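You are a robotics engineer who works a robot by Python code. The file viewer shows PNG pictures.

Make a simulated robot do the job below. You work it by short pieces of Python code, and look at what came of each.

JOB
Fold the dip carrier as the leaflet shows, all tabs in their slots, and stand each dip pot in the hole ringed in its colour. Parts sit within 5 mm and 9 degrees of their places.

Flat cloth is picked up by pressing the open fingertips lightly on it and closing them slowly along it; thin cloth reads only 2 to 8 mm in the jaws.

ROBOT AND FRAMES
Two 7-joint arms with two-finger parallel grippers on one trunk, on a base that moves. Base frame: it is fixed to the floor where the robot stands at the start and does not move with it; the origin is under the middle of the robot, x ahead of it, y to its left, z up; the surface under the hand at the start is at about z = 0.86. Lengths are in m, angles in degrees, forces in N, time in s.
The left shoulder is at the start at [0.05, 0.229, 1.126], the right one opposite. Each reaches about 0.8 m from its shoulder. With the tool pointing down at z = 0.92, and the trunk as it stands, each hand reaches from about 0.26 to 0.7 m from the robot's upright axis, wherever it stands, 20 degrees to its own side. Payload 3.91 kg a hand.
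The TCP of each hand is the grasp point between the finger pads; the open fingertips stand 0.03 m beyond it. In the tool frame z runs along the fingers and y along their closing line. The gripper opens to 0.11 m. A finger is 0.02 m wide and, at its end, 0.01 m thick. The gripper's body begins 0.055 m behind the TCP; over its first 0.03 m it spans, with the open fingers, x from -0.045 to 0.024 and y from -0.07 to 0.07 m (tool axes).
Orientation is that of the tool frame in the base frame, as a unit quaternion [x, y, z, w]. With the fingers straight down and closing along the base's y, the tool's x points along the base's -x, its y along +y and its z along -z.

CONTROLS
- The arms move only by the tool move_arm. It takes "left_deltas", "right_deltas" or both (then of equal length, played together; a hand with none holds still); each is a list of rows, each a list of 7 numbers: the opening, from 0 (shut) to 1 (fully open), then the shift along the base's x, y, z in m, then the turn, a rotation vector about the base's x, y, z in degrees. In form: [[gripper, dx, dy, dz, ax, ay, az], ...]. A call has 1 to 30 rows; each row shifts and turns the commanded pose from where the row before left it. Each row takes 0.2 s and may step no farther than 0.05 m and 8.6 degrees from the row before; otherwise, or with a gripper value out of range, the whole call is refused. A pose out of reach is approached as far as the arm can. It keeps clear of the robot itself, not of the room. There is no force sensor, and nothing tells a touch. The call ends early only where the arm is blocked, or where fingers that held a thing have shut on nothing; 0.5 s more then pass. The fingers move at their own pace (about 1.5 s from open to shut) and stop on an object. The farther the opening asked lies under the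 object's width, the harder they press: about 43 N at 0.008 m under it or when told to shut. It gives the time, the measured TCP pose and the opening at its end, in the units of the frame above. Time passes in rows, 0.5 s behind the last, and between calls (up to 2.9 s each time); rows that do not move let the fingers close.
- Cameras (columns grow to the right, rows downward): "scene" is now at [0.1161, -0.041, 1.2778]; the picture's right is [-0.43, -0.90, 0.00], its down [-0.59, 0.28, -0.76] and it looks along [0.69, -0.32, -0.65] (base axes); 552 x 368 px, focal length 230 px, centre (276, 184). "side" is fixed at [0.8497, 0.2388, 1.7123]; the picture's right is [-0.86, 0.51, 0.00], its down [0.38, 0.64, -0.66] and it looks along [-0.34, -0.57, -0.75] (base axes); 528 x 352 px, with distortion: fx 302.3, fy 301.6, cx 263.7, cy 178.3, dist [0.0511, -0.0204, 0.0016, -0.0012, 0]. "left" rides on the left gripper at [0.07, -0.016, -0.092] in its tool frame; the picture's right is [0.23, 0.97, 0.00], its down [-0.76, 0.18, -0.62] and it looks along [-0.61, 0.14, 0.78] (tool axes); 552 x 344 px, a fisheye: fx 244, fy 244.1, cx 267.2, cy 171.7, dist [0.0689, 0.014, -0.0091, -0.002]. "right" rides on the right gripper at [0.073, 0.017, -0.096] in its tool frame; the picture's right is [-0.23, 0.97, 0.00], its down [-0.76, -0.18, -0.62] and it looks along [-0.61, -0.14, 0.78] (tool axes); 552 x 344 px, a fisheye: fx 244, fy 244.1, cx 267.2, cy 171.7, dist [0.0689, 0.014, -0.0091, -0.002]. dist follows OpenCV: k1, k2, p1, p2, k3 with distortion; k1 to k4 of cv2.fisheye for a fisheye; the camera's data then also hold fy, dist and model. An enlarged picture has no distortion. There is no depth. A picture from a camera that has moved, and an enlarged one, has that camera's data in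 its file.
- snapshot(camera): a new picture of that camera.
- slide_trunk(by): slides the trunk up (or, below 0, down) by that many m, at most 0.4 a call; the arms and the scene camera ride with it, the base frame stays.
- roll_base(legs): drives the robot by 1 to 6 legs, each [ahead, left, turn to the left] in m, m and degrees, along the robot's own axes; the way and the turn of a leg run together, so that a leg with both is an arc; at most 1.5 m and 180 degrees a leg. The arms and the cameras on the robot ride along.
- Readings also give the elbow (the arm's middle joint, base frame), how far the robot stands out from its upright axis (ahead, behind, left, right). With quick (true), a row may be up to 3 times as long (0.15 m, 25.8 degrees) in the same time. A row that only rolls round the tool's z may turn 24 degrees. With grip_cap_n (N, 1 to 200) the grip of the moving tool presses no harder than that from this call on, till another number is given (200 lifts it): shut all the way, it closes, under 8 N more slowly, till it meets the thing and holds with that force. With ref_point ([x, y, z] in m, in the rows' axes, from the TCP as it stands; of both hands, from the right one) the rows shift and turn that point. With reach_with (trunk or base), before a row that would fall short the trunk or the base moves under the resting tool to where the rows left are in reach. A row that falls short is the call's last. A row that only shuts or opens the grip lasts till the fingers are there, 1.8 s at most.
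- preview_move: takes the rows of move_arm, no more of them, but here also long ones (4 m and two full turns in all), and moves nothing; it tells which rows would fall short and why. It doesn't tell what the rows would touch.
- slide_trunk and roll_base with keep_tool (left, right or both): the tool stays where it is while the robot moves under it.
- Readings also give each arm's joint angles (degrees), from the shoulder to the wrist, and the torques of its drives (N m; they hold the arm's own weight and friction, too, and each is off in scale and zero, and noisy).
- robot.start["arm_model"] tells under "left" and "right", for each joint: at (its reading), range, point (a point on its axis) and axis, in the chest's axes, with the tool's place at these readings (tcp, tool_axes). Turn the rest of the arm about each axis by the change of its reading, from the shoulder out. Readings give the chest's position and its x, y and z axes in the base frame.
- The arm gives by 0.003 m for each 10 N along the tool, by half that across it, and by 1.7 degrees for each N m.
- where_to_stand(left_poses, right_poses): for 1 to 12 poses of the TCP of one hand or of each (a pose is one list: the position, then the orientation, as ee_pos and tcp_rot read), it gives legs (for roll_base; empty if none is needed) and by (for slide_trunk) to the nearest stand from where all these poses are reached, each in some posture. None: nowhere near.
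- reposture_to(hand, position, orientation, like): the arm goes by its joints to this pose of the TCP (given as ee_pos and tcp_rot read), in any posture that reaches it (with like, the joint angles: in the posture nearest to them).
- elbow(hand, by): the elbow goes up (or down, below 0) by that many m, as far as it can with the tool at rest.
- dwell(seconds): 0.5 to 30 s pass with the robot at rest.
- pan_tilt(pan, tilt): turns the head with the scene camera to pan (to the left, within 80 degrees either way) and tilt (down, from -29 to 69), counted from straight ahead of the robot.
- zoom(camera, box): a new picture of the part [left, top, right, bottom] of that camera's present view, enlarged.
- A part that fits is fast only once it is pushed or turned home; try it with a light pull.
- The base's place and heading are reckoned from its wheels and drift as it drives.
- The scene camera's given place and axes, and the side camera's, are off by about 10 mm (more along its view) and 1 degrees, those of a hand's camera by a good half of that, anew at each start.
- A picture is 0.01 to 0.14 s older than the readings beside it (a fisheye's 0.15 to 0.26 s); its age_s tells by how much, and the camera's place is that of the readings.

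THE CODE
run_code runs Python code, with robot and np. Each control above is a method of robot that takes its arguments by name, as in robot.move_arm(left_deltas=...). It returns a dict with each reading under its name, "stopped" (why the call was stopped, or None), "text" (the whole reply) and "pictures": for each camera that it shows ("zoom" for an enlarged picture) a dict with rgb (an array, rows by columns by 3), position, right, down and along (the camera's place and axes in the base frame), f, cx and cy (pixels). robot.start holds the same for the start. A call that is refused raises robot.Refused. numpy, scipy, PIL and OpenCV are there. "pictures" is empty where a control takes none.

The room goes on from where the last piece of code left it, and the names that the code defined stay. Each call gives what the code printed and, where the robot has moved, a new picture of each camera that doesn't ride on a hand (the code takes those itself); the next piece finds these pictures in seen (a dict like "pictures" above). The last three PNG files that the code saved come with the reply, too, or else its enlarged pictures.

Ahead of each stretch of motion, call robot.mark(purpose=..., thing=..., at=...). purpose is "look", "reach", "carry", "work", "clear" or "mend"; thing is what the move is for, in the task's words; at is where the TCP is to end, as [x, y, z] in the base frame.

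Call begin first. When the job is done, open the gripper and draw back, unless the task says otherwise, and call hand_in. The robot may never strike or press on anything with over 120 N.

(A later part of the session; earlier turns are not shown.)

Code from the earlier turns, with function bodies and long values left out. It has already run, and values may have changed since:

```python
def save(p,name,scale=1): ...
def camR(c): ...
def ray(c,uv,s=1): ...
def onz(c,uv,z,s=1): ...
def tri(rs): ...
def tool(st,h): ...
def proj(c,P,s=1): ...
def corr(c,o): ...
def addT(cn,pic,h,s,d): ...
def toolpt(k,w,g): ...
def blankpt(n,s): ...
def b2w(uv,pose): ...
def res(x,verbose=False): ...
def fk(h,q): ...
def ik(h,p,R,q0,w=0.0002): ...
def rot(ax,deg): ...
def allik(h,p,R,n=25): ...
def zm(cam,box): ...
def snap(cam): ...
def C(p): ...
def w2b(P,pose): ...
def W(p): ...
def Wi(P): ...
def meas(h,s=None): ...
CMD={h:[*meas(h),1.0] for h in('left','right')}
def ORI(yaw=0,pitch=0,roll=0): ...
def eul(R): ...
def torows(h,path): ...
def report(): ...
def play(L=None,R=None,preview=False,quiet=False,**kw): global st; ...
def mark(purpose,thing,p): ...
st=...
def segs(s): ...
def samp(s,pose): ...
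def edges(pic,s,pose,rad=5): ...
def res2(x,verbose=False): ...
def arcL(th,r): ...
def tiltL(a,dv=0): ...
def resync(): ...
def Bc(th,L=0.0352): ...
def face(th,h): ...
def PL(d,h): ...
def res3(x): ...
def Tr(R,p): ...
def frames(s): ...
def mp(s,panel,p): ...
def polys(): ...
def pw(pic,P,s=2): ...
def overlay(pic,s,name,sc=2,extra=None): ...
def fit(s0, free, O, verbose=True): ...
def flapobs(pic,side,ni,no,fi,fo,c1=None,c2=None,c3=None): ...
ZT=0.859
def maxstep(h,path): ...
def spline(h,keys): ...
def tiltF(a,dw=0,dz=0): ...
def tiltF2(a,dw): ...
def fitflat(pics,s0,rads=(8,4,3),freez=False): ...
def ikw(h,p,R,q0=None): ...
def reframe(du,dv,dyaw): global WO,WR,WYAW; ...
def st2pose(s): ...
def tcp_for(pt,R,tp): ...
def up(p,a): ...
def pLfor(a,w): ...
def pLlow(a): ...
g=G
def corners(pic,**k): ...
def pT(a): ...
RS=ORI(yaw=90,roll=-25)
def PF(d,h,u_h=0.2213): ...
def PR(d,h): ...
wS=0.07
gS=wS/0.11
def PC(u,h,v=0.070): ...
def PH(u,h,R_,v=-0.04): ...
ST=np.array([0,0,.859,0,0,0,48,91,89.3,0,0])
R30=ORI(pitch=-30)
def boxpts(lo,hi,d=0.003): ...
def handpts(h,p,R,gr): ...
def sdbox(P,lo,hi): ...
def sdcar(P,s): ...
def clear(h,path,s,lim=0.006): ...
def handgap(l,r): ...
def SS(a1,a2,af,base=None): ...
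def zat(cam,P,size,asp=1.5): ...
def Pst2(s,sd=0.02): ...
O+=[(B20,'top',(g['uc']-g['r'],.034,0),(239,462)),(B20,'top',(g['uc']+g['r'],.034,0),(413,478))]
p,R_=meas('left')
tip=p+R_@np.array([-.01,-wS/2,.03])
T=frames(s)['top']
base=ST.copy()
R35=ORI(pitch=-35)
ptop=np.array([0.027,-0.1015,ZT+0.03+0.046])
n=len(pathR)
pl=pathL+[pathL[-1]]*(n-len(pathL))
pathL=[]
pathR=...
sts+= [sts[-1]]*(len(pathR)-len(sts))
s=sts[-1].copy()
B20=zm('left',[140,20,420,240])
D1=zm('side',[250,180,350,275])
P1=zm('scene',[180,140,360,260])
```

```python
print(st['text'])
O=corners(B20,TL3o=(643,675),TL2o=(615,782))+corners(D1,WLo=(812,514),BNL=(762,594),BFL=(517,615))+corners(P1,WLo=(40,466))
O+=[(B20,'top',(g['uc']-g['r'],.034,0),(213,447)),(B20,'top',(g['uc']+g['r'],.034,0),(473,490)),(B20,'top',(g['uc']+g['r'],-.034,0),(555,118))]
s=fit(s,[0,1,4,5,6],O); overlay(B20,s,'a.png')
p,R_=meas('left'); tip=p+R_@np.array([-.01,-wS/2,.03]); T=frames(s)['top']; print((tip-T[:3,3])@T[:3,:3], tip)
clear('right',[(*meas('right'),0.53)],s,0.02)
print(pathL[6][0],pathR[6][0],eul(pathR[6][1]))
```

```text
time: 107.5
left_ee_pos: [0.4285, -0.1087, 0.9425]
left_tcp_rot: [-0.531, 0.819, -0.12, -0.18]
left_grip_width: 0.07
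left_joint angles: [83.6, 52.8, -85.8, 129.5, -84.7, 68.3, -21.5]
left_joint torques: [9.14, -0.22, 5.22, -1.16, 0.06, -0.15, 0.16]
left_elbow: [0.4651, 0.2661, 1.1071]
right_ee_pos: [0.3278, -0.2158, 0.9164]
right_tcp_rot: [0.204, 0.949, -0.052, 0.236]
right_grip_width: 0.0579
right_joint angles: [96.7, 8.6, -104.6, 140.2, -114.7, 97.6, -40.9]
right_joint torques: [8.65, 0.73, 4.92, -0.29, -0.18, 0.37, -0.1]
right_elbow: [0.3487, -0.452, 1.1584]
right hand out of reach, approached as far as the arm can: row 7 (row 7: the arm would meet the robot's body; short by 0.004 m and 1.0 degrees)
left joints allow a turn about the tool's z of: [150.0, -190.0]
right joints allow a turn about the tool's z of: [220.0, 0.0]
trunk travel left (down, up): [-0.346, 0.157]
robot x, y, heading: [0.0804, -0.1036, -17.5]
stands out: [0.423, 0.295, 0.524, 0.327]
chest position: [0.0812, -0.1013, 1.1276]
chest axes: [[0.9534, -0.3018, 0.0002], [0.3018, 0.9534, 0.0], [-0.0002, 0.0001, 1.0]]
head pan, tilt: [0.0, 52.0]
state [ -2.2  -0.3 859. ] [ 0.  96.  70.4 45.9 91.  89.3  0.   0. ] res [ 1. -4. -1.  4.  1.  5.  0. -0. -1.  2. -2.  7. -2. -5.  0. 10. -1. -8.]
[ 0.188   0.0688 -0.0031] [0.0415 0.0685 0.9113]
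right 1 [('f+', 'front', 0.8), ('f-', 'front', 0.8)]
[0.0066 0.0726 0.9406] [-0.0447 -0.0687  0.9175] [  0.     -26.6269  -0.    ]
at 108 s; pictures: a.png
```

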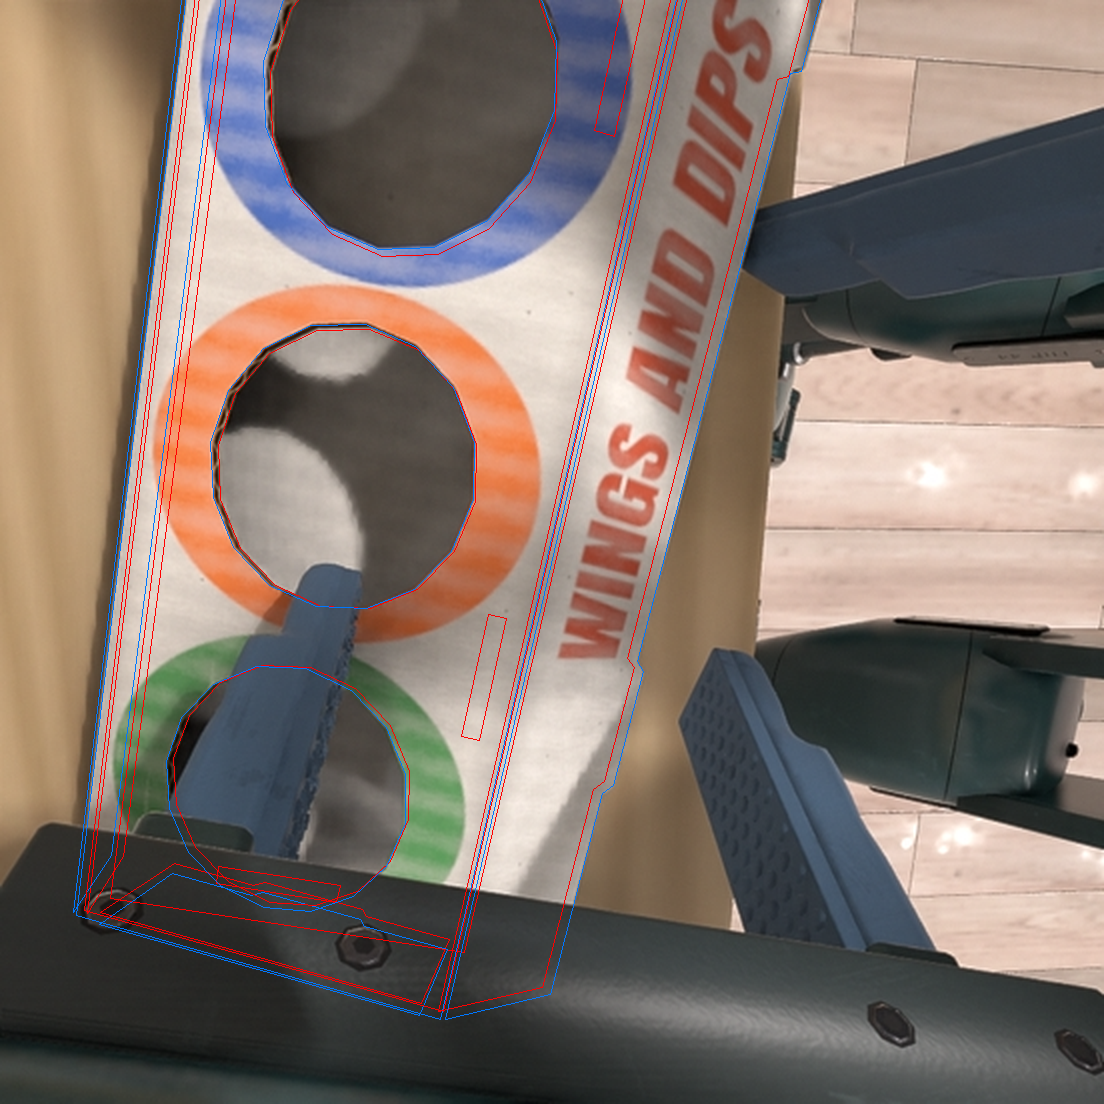

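```python
CMD['left']=[pathL[6][0].copy(),RS,gS]; CMD['right'][0],CMD['right'][1]=meas('right')
_play=play
def play(*a,**k):
    _play(*a,**k)
    if not k.get('preview') and 'out of reach' in st['text']:
        print([l for l in st['text'].split('\n') if 'out of reach' in l]); resync(); raise RuntimeError('short')
base[0]=-0.002
pathR=spline('right',[(3,[-0.042,-0.082,ZT+0.03+0.040],ORI(pitch=-14),None),(3,[-0.022,-0.097,ZT+0.03+0.066],ORI(pitch=-3),None),(4,ptop+[-0.003,0,0.014],ORI(),None)])
clear('right',pathR,s,0.008)
s_=SS(86,87,46,base); P=mp(s_,'top',(g['uf']-0.033,.069,0))[0]
pathL=[tuple(CMD['left'])]*2+spline('left',[(5,PC(P[0],P[2]-ZT-0.001,0.069),RS,None)])
mark('work','lid of the dip carrier',pathL[-1][0])
play(L=pathL,R=pathR)
s=s_.copy()
B20=zm('left',[140,20,420,240]); overlay(B20,s,'a.png'); D1=zm('side',[265,215,350,275]); overlay(D1,s,'b.png'); P1=zm('scene',[180,140,360,260]); overlay(P1,s,'c.png')
```

```text
right 1 [('f+', 'front', 1.4), ('f-', 'front', 1.3)]
right 2 [('f+', 'front', 2.6), ('f-', 'front', 2.6)]
right 3 [('f+', 'front', 6.3), ('f-', 'front', 6.3)]
right 8 [('f+', 'top', 6.0), ('f+', 'front', 6.1), ('f-', 'top', 6.0), ('f-', 'front', 6.1)]
right 9 [('f+', 'top', 3.8), ('f+', 'front', 4.2), ('f-', 'top', 3.8), ('f-', 'front', 4.2), ('f-', 'R', 6.9)]
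right 10 [('f+', 'top', 4.1), ('f+', 'front', 7.3), ('f-', 'top', 4.1), ('f-', 'front', 7.3), ('f-', 'R', 6.0)]
left pos [  9.6  72.5 933.4] err [-0.6 -0.1  0.8] ypr [ 90.1  -0.3 -25.1] w 0.07 q [82.6, 52.7, -86.3, 128.6, -85.8, 67.6, -22.6] tau [9.07, 0.25, 4.91, -1.39, -0.07, -0.02, 0.2]
right pos [  22.3 -100.8  948.9] err [-1.7  0.7 -0.1] ypr [ 0.2 -0.2  0.2] w 0.0579 q [94.3, 32.2, -91.8, 125.1, -86.9, 88.2, -80.5] tau [10.0, 0.35, 5.86, -0.55, 0.13, 0.14, -0.05]
t 110.6 chest [0.0811, -0.1012, 1.1276] stopped None
at 111 s; pictures: scene, side, a.png, b.png, c.png
```

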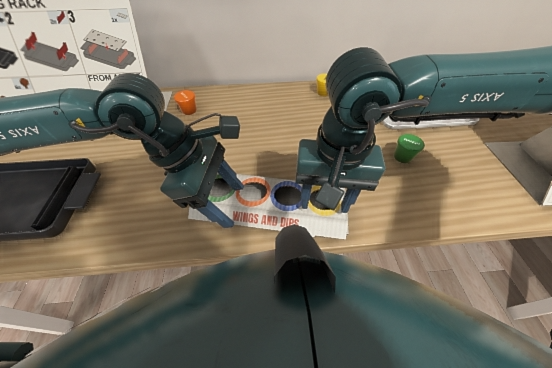

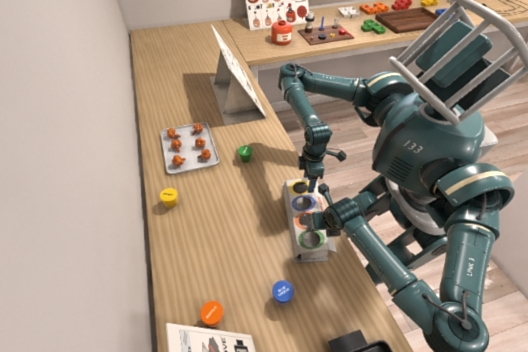

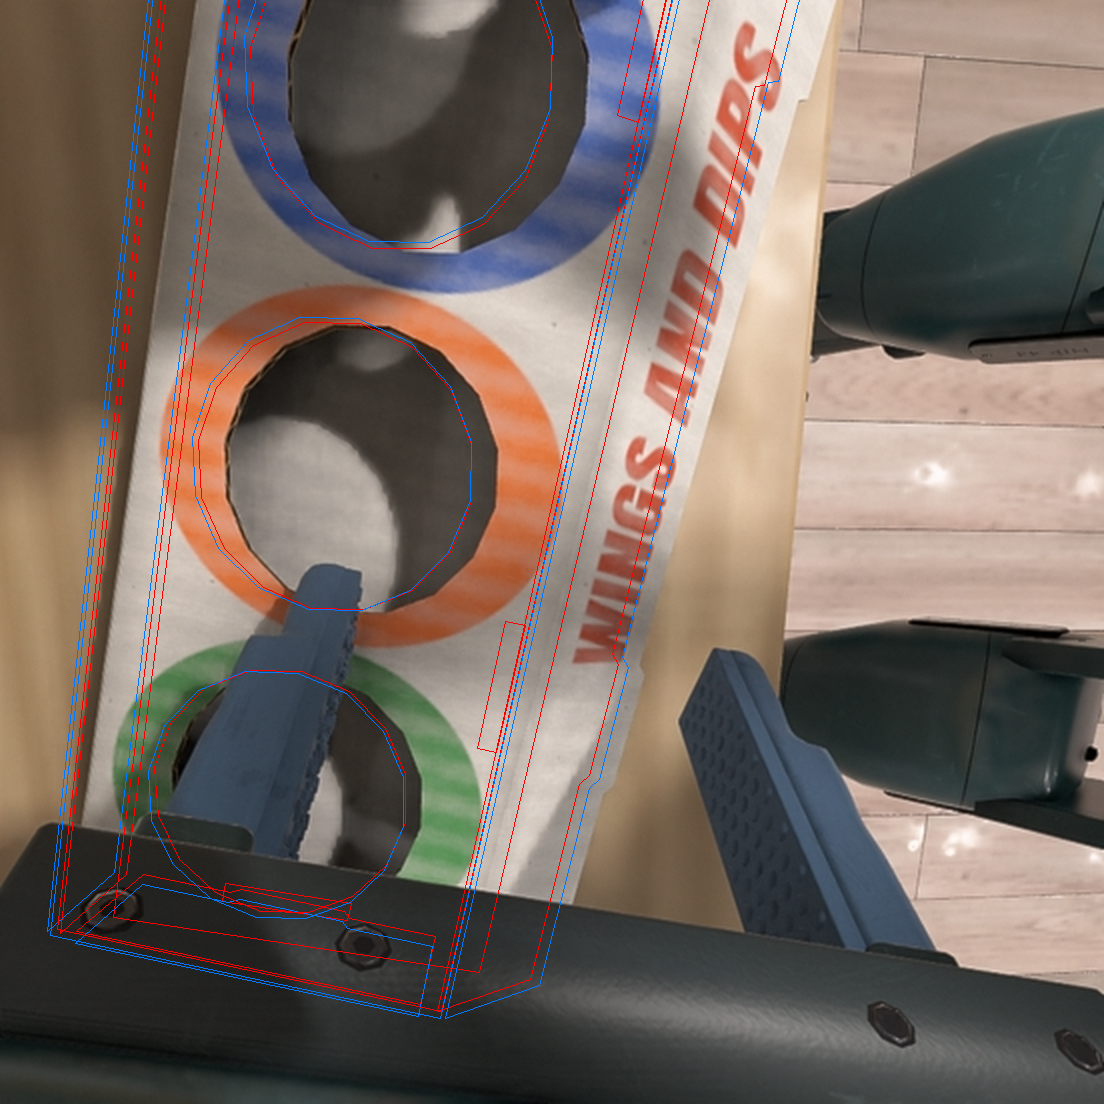

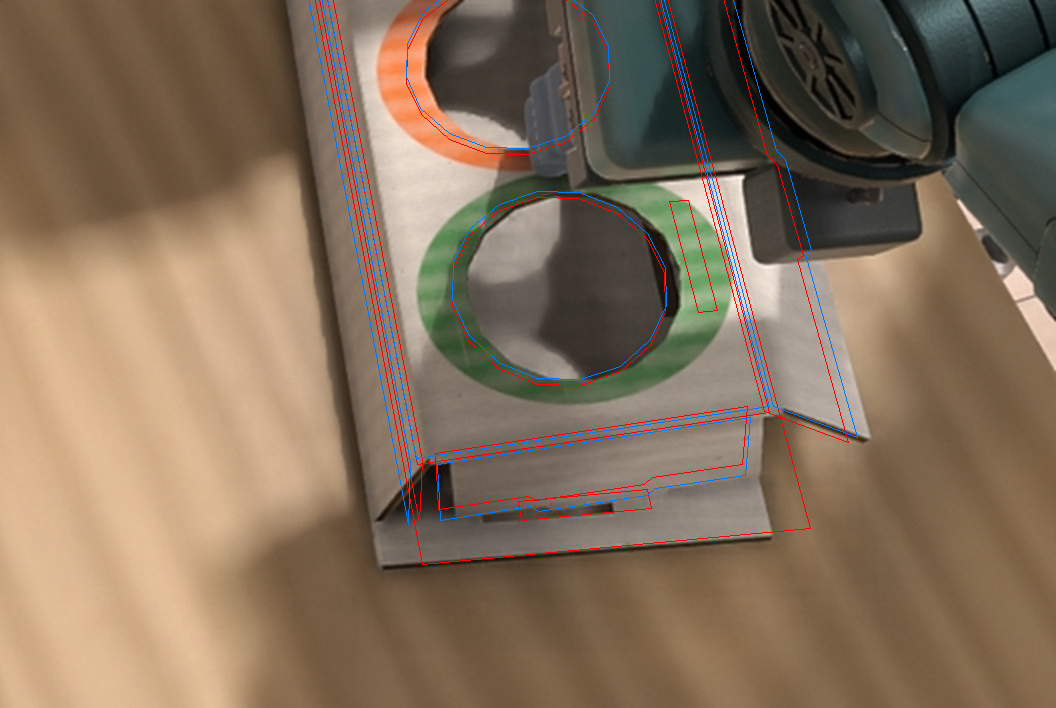

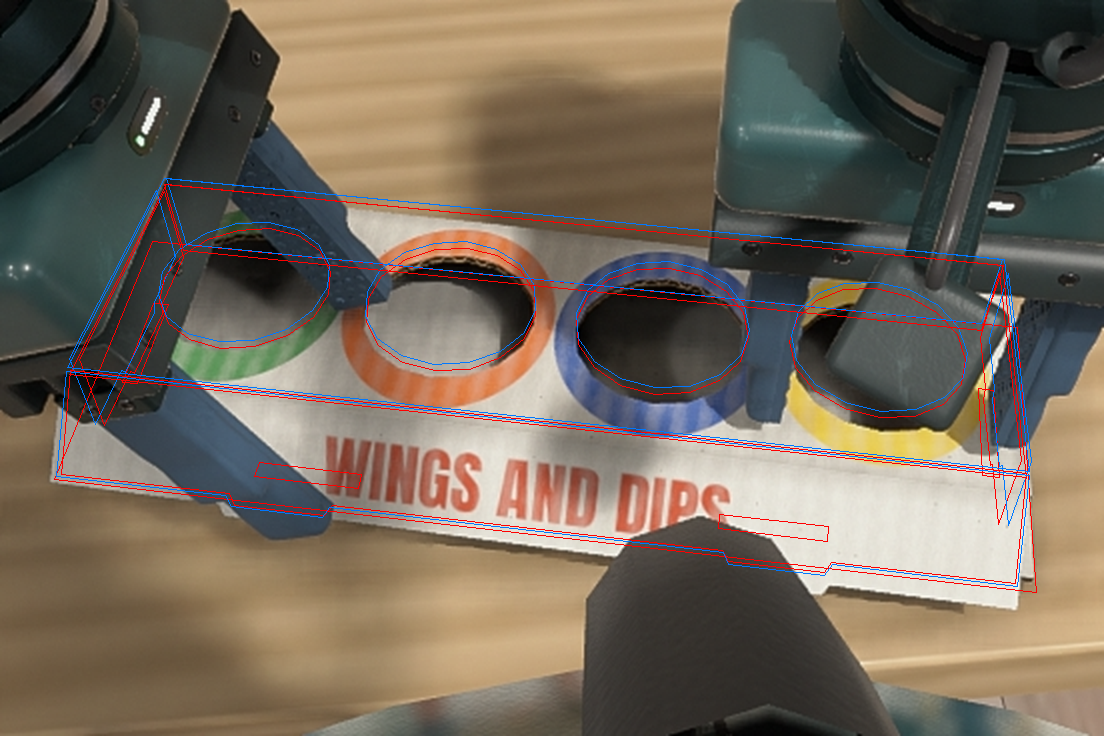

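```python
def hv(i,k,z=0): c=[.1019,.034,-.034,-.1019][i-1]; return (g['uc']+g['r']*np.cos(k*np.pi/8),c+g['r']*np.sin(k*np.pi/8),z)
O=corners(B20,TL3o=(644,678),TL2o=(612,784))+corners(D1,WLo=(871,437),BNL=(772,535),BFL=(382,566))+corners(P1,WLo=(50,482),WRo=(1017,609))
O+=[(B20,'top',hv(2,8),(224,449)),(B20,'top',hv(2,0),(496,498)),(B20,'top',hv(3,0),(585,126))]
s=fit(s,[0,1,3,4,5,6],O); overlay(B20,s,'a.png')
P2=zm('right',[120,40,440,260]); overlay(P2,s,'b.png'); overlay(D1,s,'c.png')
print(mp(s,'L',[(g['f1'],g['hf'],0),(g['uc']-.014,g['htab'],0),(g['uc']+.014,g['htab'],0)]))
```

```text
state [  6.    0.9 859. ] [ -0.8 110.4  60.8  49.4  91.   89.3   0.    0. ] res [ 0. -3.  1.  2. -0.  3.  0. -1. -1. -1. -0.  3. -1. -0. -1. -5.  0. 11. -1. -5.]
[[0.086  0.1448 0.8611]
 [0.0607 0.1451 0.8617]
 [0.033  0.1455 0.866 ]]
at 111 s; pictures: a.png, b.png, c.png
```

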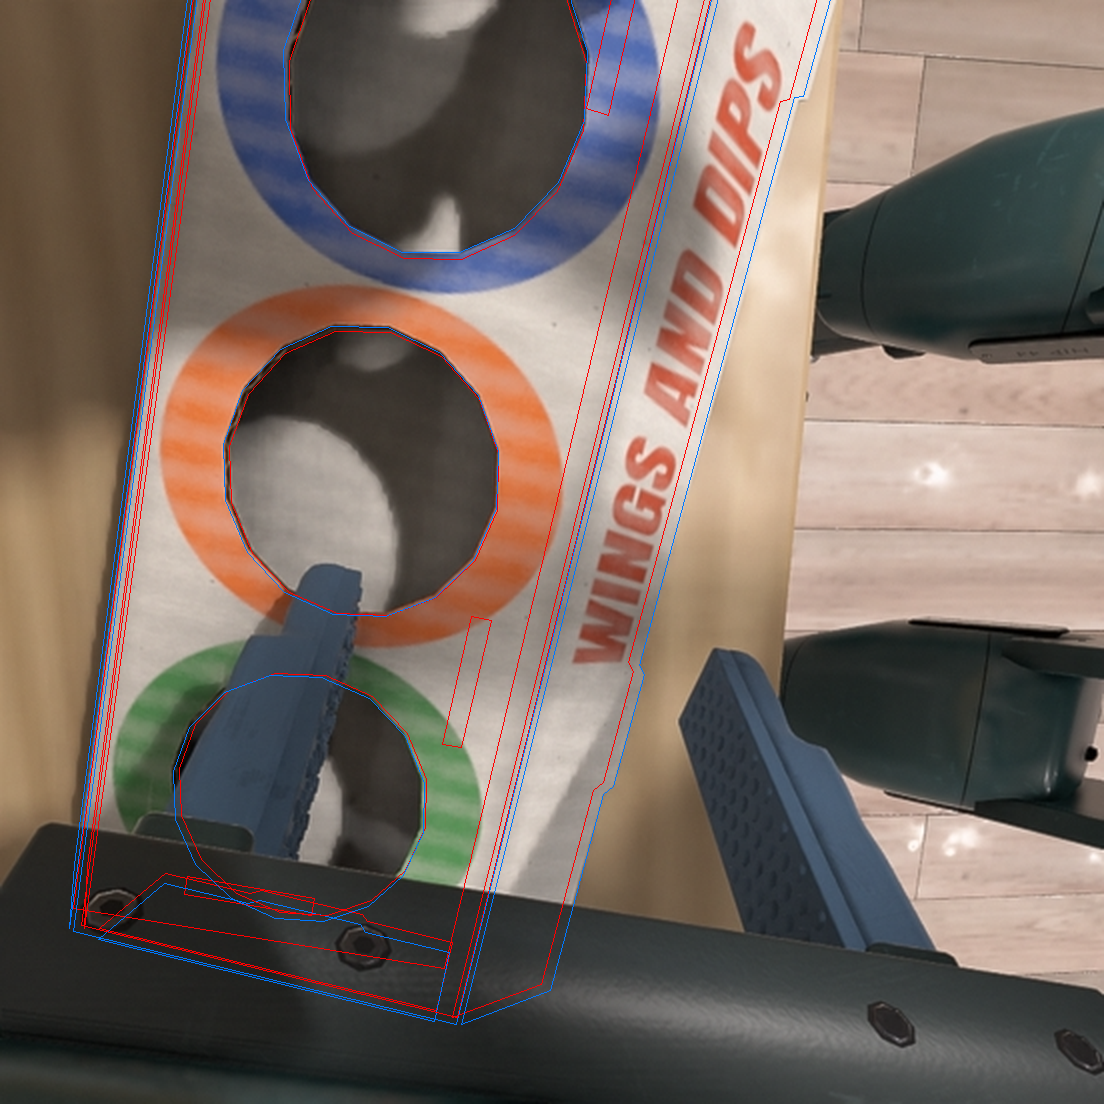

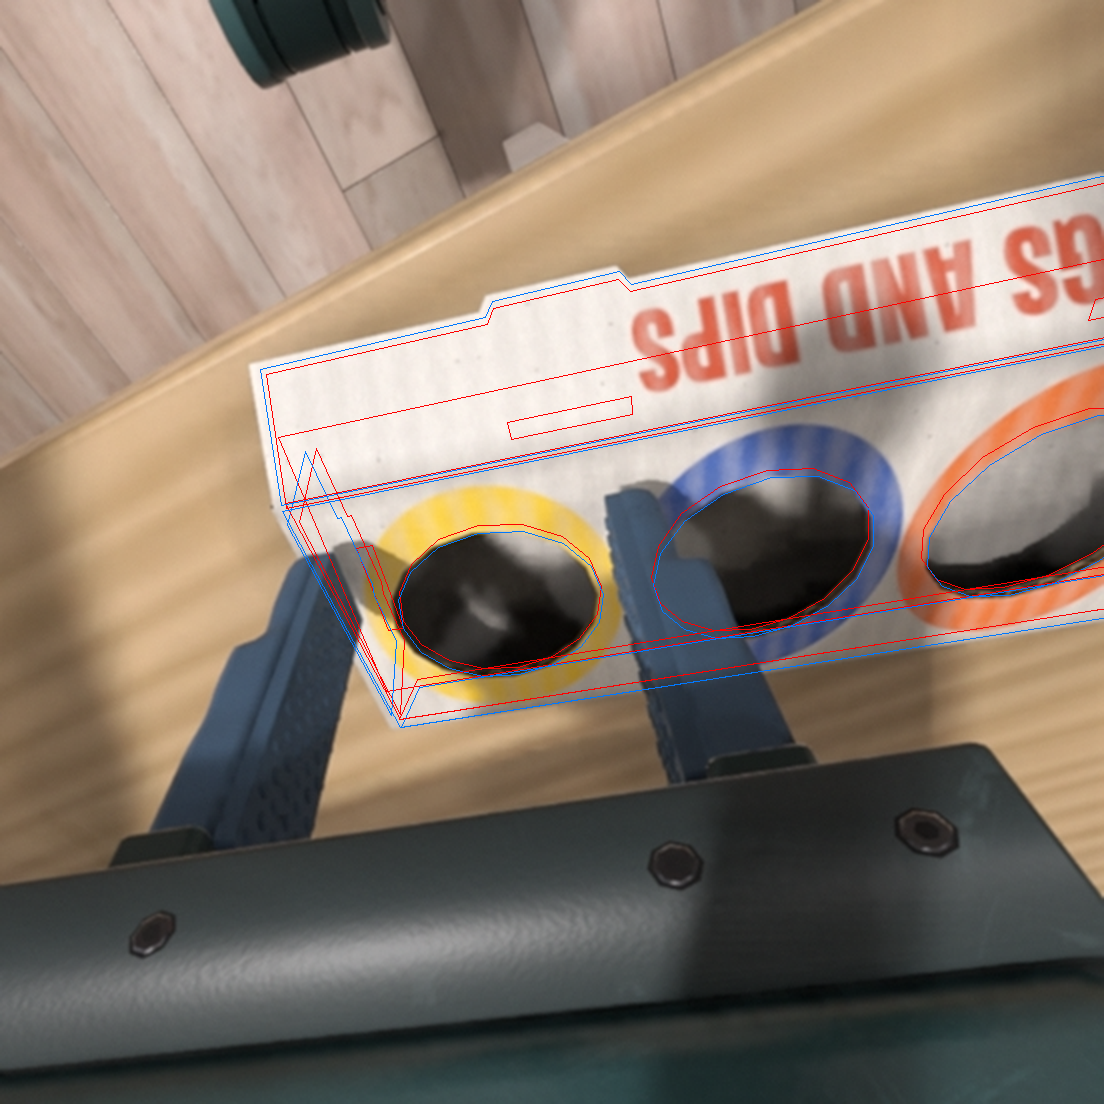

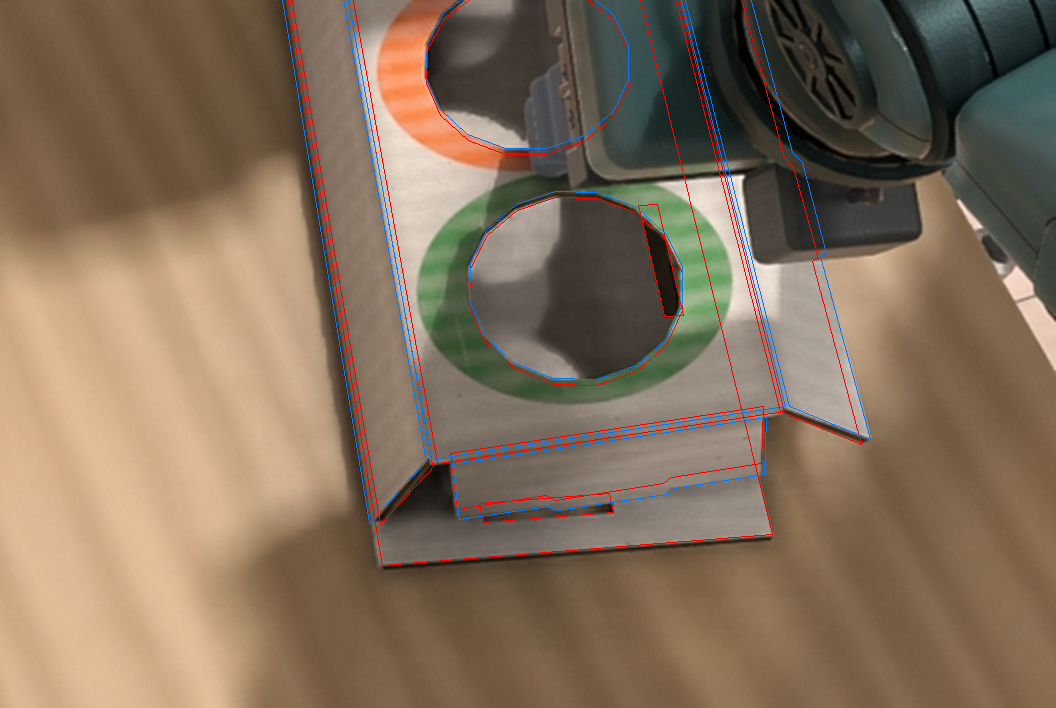

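```python
reframe(s[0],s[1],s[3]); s[[0,1,3]]=0; s[6]=47; SB=s.copy()
def Rpose(s,off=(-0.0005,-0.0008,0)):
    R_=ORI(pitch=180-s[4]-s[5]); return tcp_for(mp(s,'top',(g['uc'],-0.068,.0015))[0]+off,R_,[0,0,0.03-0.013]),R_
pR,RR=Rpose(s)
pathR=spline('right',[(5,pR-RR[:,2]*0.024,RR,0.37),(4,pR,None,None)])
clear('right',pathR,s); print(handgap(CMD['left'],pathR[-1]))
mark('reach','web of the lid of the dip carrier',pR)
play(R=pathR,quiet=True)
play(R=[(pR,RR,0.05)],grip_cap_n=42)
P2=zm('right',[120,40,440,260]); overlay(P2,s,'a.png'); D1=zm('side',[265,215,350,275]); overlay(D1,s,'b.png')
```

```text
0.01959280563187008
left pos [  3.   71.8 933.3] err [-0.3  0.1  0.7] ypr [ 90.8  -0.7 -25. ] w 0.07 q [82.6, 52.7, -86.3, 128.5, -85.8, 67.7, -22.5] tau [9.21, -0.06, 4.94, -1.09, 0.03, -0.09, 0.22]
right pos [ 44.4 -69.1 915.1] err [-1.8 -0.3 -0.4] ypr [-0.1  8.9 -0.1] w 0.0155 q [88.6, 25.8, -92.8, 109.6, -83.5, 87.1, -88.9] tau [11.34, -1.05, 6.56, 0.13, 0.37, -0.24, -0.19]
t 113.5 chest [0.0812, -0.1014, 1.1276] stopped None
at 114 s; pictures: scene, side, a.png, b.png
```

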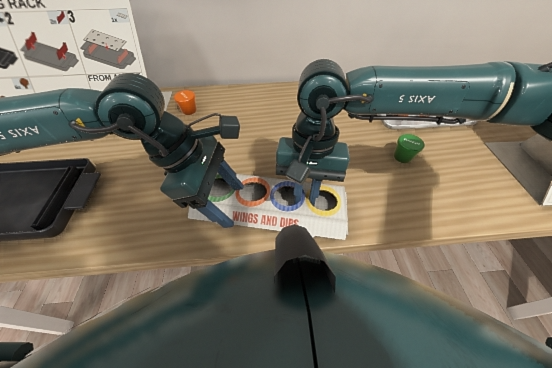

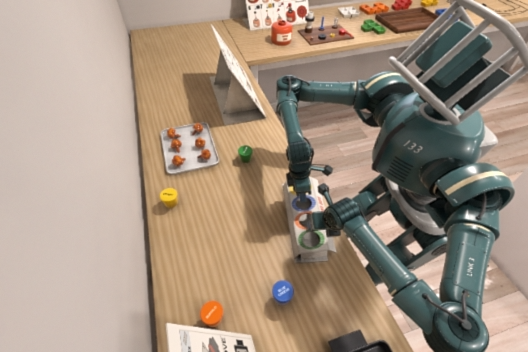

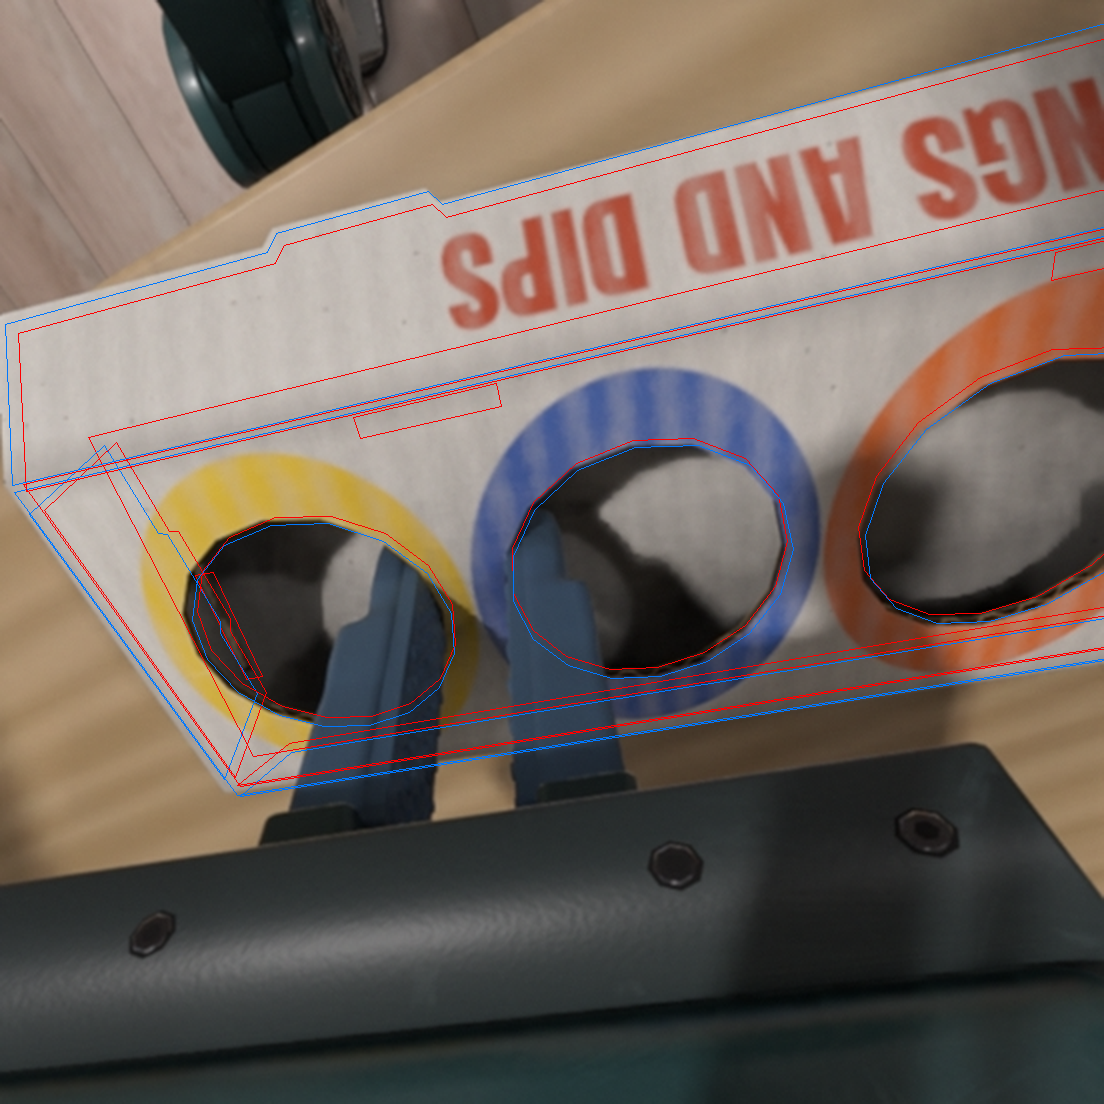

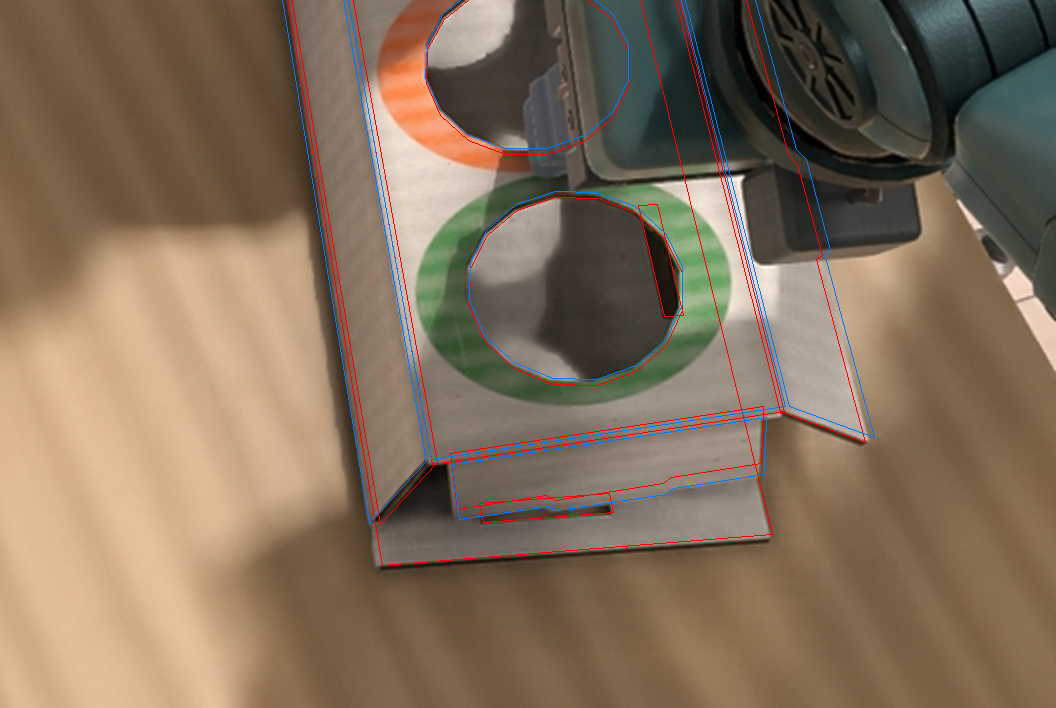

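```python
def RSp(p): return rot('y',p)@RS
def LS(u,h,p,w,v=0.085): return (tcp_for([u,v,ZT+h],RSp(p),[-0.01,-w/2,0.03]),RSp(p),w/0.11)
k1=LS(0.052,0.053,3,0.085,0.074); k2=LS(0.105,0.046,18,0.11); k3=LS(0.107,0.0065,27,0.11)
pathL=spline('left',[(2,k1[0],k1[1],1.0),(4,k2[0],k2[1],None),(5,k3[0],k3[1],None)])
clear('left',pathL,s); print([float(round(handgap(l,CMD['right']),3)) for l in pathL]); print(ikw('left',*k3[:2]))
play(L=pathL,preview=True)
mark('reach','back wall and front wall of the dip carrier',k3[0])
play(L=pathL)
B20=zm('left',[120,20,440,240]); overlay(B20,s,'a.png'); D1=zm('side',[255,205,350,275]); overlay(D1,s,'b.png'); P1=zm('scene',[180,140,360,260]); overlay(P1,s,'c.png')
```

```text
[0.025, 0.032, 0.036, 0.041, 0.045, 0.047, 0.045, 0.041, 0.039, 0.041, 0.042]
(array([ 79.,  38., -84.,  92., -63.,  88., -39.]), np.float64(0.0), np.float64(0.0))
every row is in reach
left pos [ 73.8  87.9 917.9] err [ 1.6 -0.8 -0.6] ypr [102.2  23.9 -27.8] w 0.11 q [80.0, 38.2, -85.7, 92.1, -61.9, 87.1, -39.1] tau [13.67, 0.43, 6.73, -0.17, 0.64, 0.09, 0.16]
right pos [ 44.7 -68.2 914.9] err [-1.5  0.6 -0.6] ypr [ 0.1  9.  -0.1] w 0.0154 q [88.6, 25.7, -92.8, 109.5, -83.3, 87.2, -89.1] tau [10.74, -0.13, 6.0, -0.22, 0.1, 0.09, -0.12]
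t 116.5 chest [0.0814, -0.1013, 1.1276] stopped None
at 117 s; pictures: scene, side, a.png, b.png, c.png
```

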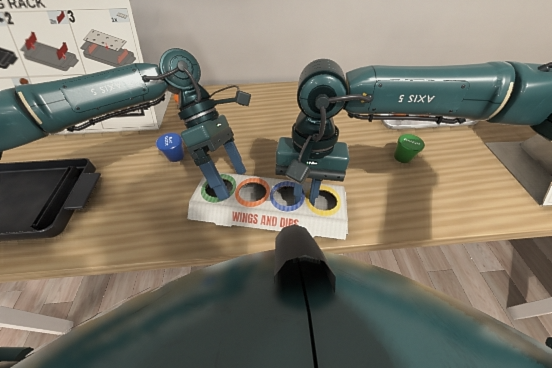

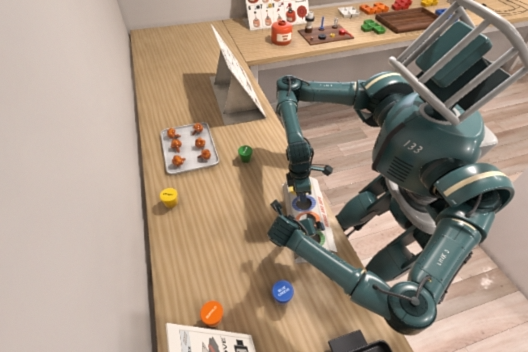

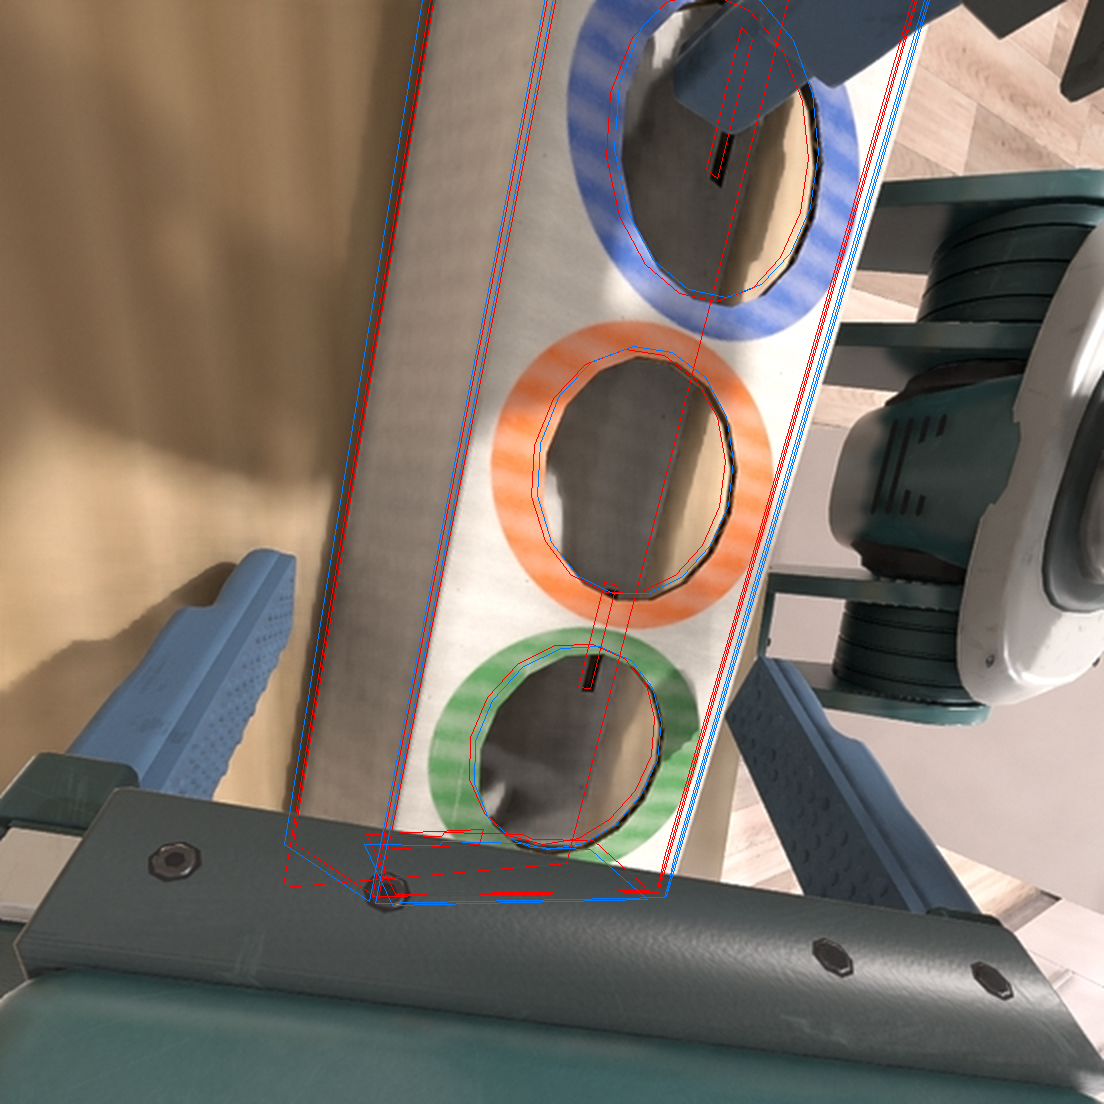

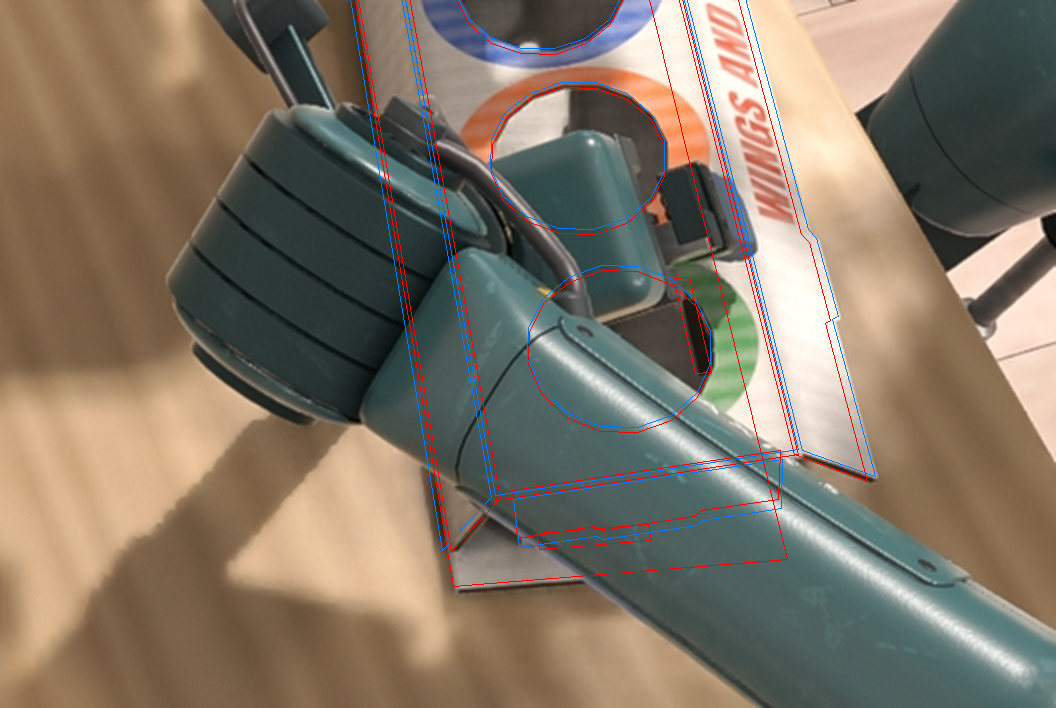

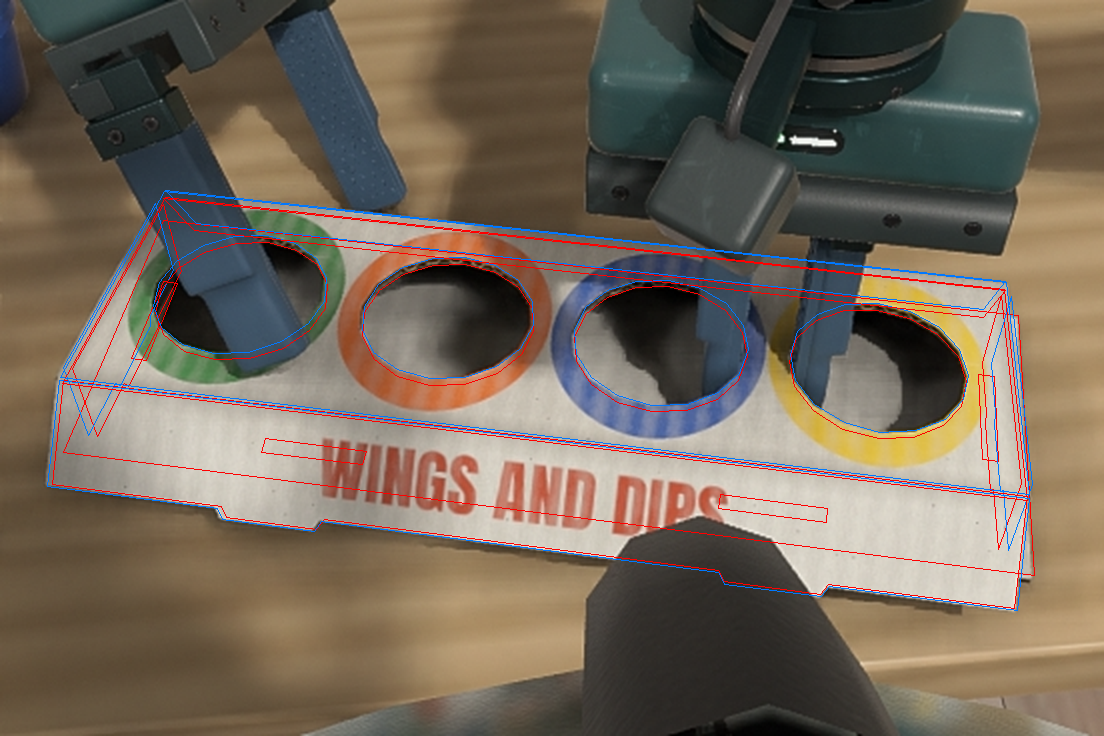

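```python
def SBs(du,a1,a2,af): s_=SS(a1,a2,af,SB); s_[0]=du; return s_
sts=[SBs(0,110.4,60.8,47),SBs(-.001,105,66,47),SBs(-.0025,96,75.5,47),SBs(-.0037,88,84,47),SBs(-.004,84,88.5,47),SBs(-.004,84,89,50),SBs(-.004,84,89,62),SBs(-.004,84,89,73),SBs(-.004,84,89,83),SBs(-.004,84,89,90)]
pathR=[(*Rpose(s_),0.05) for s_ in sts]
spec=[(.1025,.0065,27,.11),(.0985,.0065,25,.11),(.0975,.0065,22,.11),(.0968,.0065,18.5,.11),(.0966,.0065,15,.11),(.0966,.0065,12.3,.11),(.0966,.0065,10.2,.1055),(.0966,.0065,8.8,.1008),(.0966,.0065,8,.096),(.0966,.0065,7.5,.0914)]
pathL=[LS(*a) for a in spec]
for i,wa in zip((6,7,8,9),(.105,.100,.095,.090)): pathL[i]=(pathL[i][0],pathL[i][1],wa/0.11)
clear('left',pathL,sts,0.004); print([float(round(handgap(l,r_),3)) for l,r_ in zip(pathL,pathR)])
mark('work','back wall and front wall of the dip carrier',pathL[-1][0])
play(L=pathL[:5],R=pathR[:5])
s=sts[4].copy()
B20=zm('left',[120,20,440,240]); overlay(B20,s,'a.png'); D1=zm('side',[255,205,350,275]); overlay(D1,s,'b.png'); P1=zm('scene',[180,140,360,260]); overlay(P1,s,'c.png')
```

```text
left 1 [('f-', 'back', 3.1)]
left 2 [('f-', 'base', 3.2), ('f-', 'back', -0.2)]
left 3 [('f-', 'base', 3.5), ('f-', 'back', -0.5)]
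left 4 [('f-', 'base', 3.6), ('f-', 'back', -0.7)]
left 5 [('f+', 'front', 3.2), ('f-', 'base', 3.7), ('f-', 'back', -0.9)]
left 6 [('f+', 'front', 2.2), ('f-', 'base', 3.7), ('f-', 'back', -0.9), ('f-', 'top', 3.6)]
left 7 [('f+', 'front', 1.8), ('f-', 'base', 3.6), ('f-', 'back', -1.2), ('f-', 'top', 2.3)]
left 8 [('f+', 'front', 1.7), ('f-', 'base', 3.6), ('f-', 'back', -1.3), ('f-', 'top', 1.5)]
left 9 [('f+', 'front', 1.4), ('f-', 'base', 3.6), ('f-', 'back', -1.4), ('f-', 'top', 1.0)]
left 10 [('f+', 'top', 1.2), ('f+', 'front', -0.3), ('f-', 'base', 3.6), ('f-', 'back', -1.5), ('f-', 'top', 0.6)]
[0.038, 0.031, 0.028, 0.028, 0.028, 0.028, 0.028, 0.028, 0.028, 0.028]
left pos [ 54.2  89.4 914.5] err [2.5 0.7 4.4] ypr [ 96.8  13.5 -26.1] w 0.11 q [80.1, 45.0, -86.1, 105.8, -70.5, 77.3, -36.5] tau [8.94, -0.82, 3.89, 0.39, 0.2, 0.36, -0.06]
right pos [ 53.6 -67.7 914.2] err [-3.4  1.1 -2.3] ypr [ 1.1  8.1 -0. ] w 0.0155 q [89.6, 25.8, -93.9, 108.6, -83.4, 86.3, -91.4] tau [12.29, 1.56, 7.0, -2.98, -1.09, 0.23, 0.47]
t 118.0 chest [0.081, -0.1011, 1.128] stopped None
at 118 s; pictures: scene, side, a.png, b.png, c.png
```

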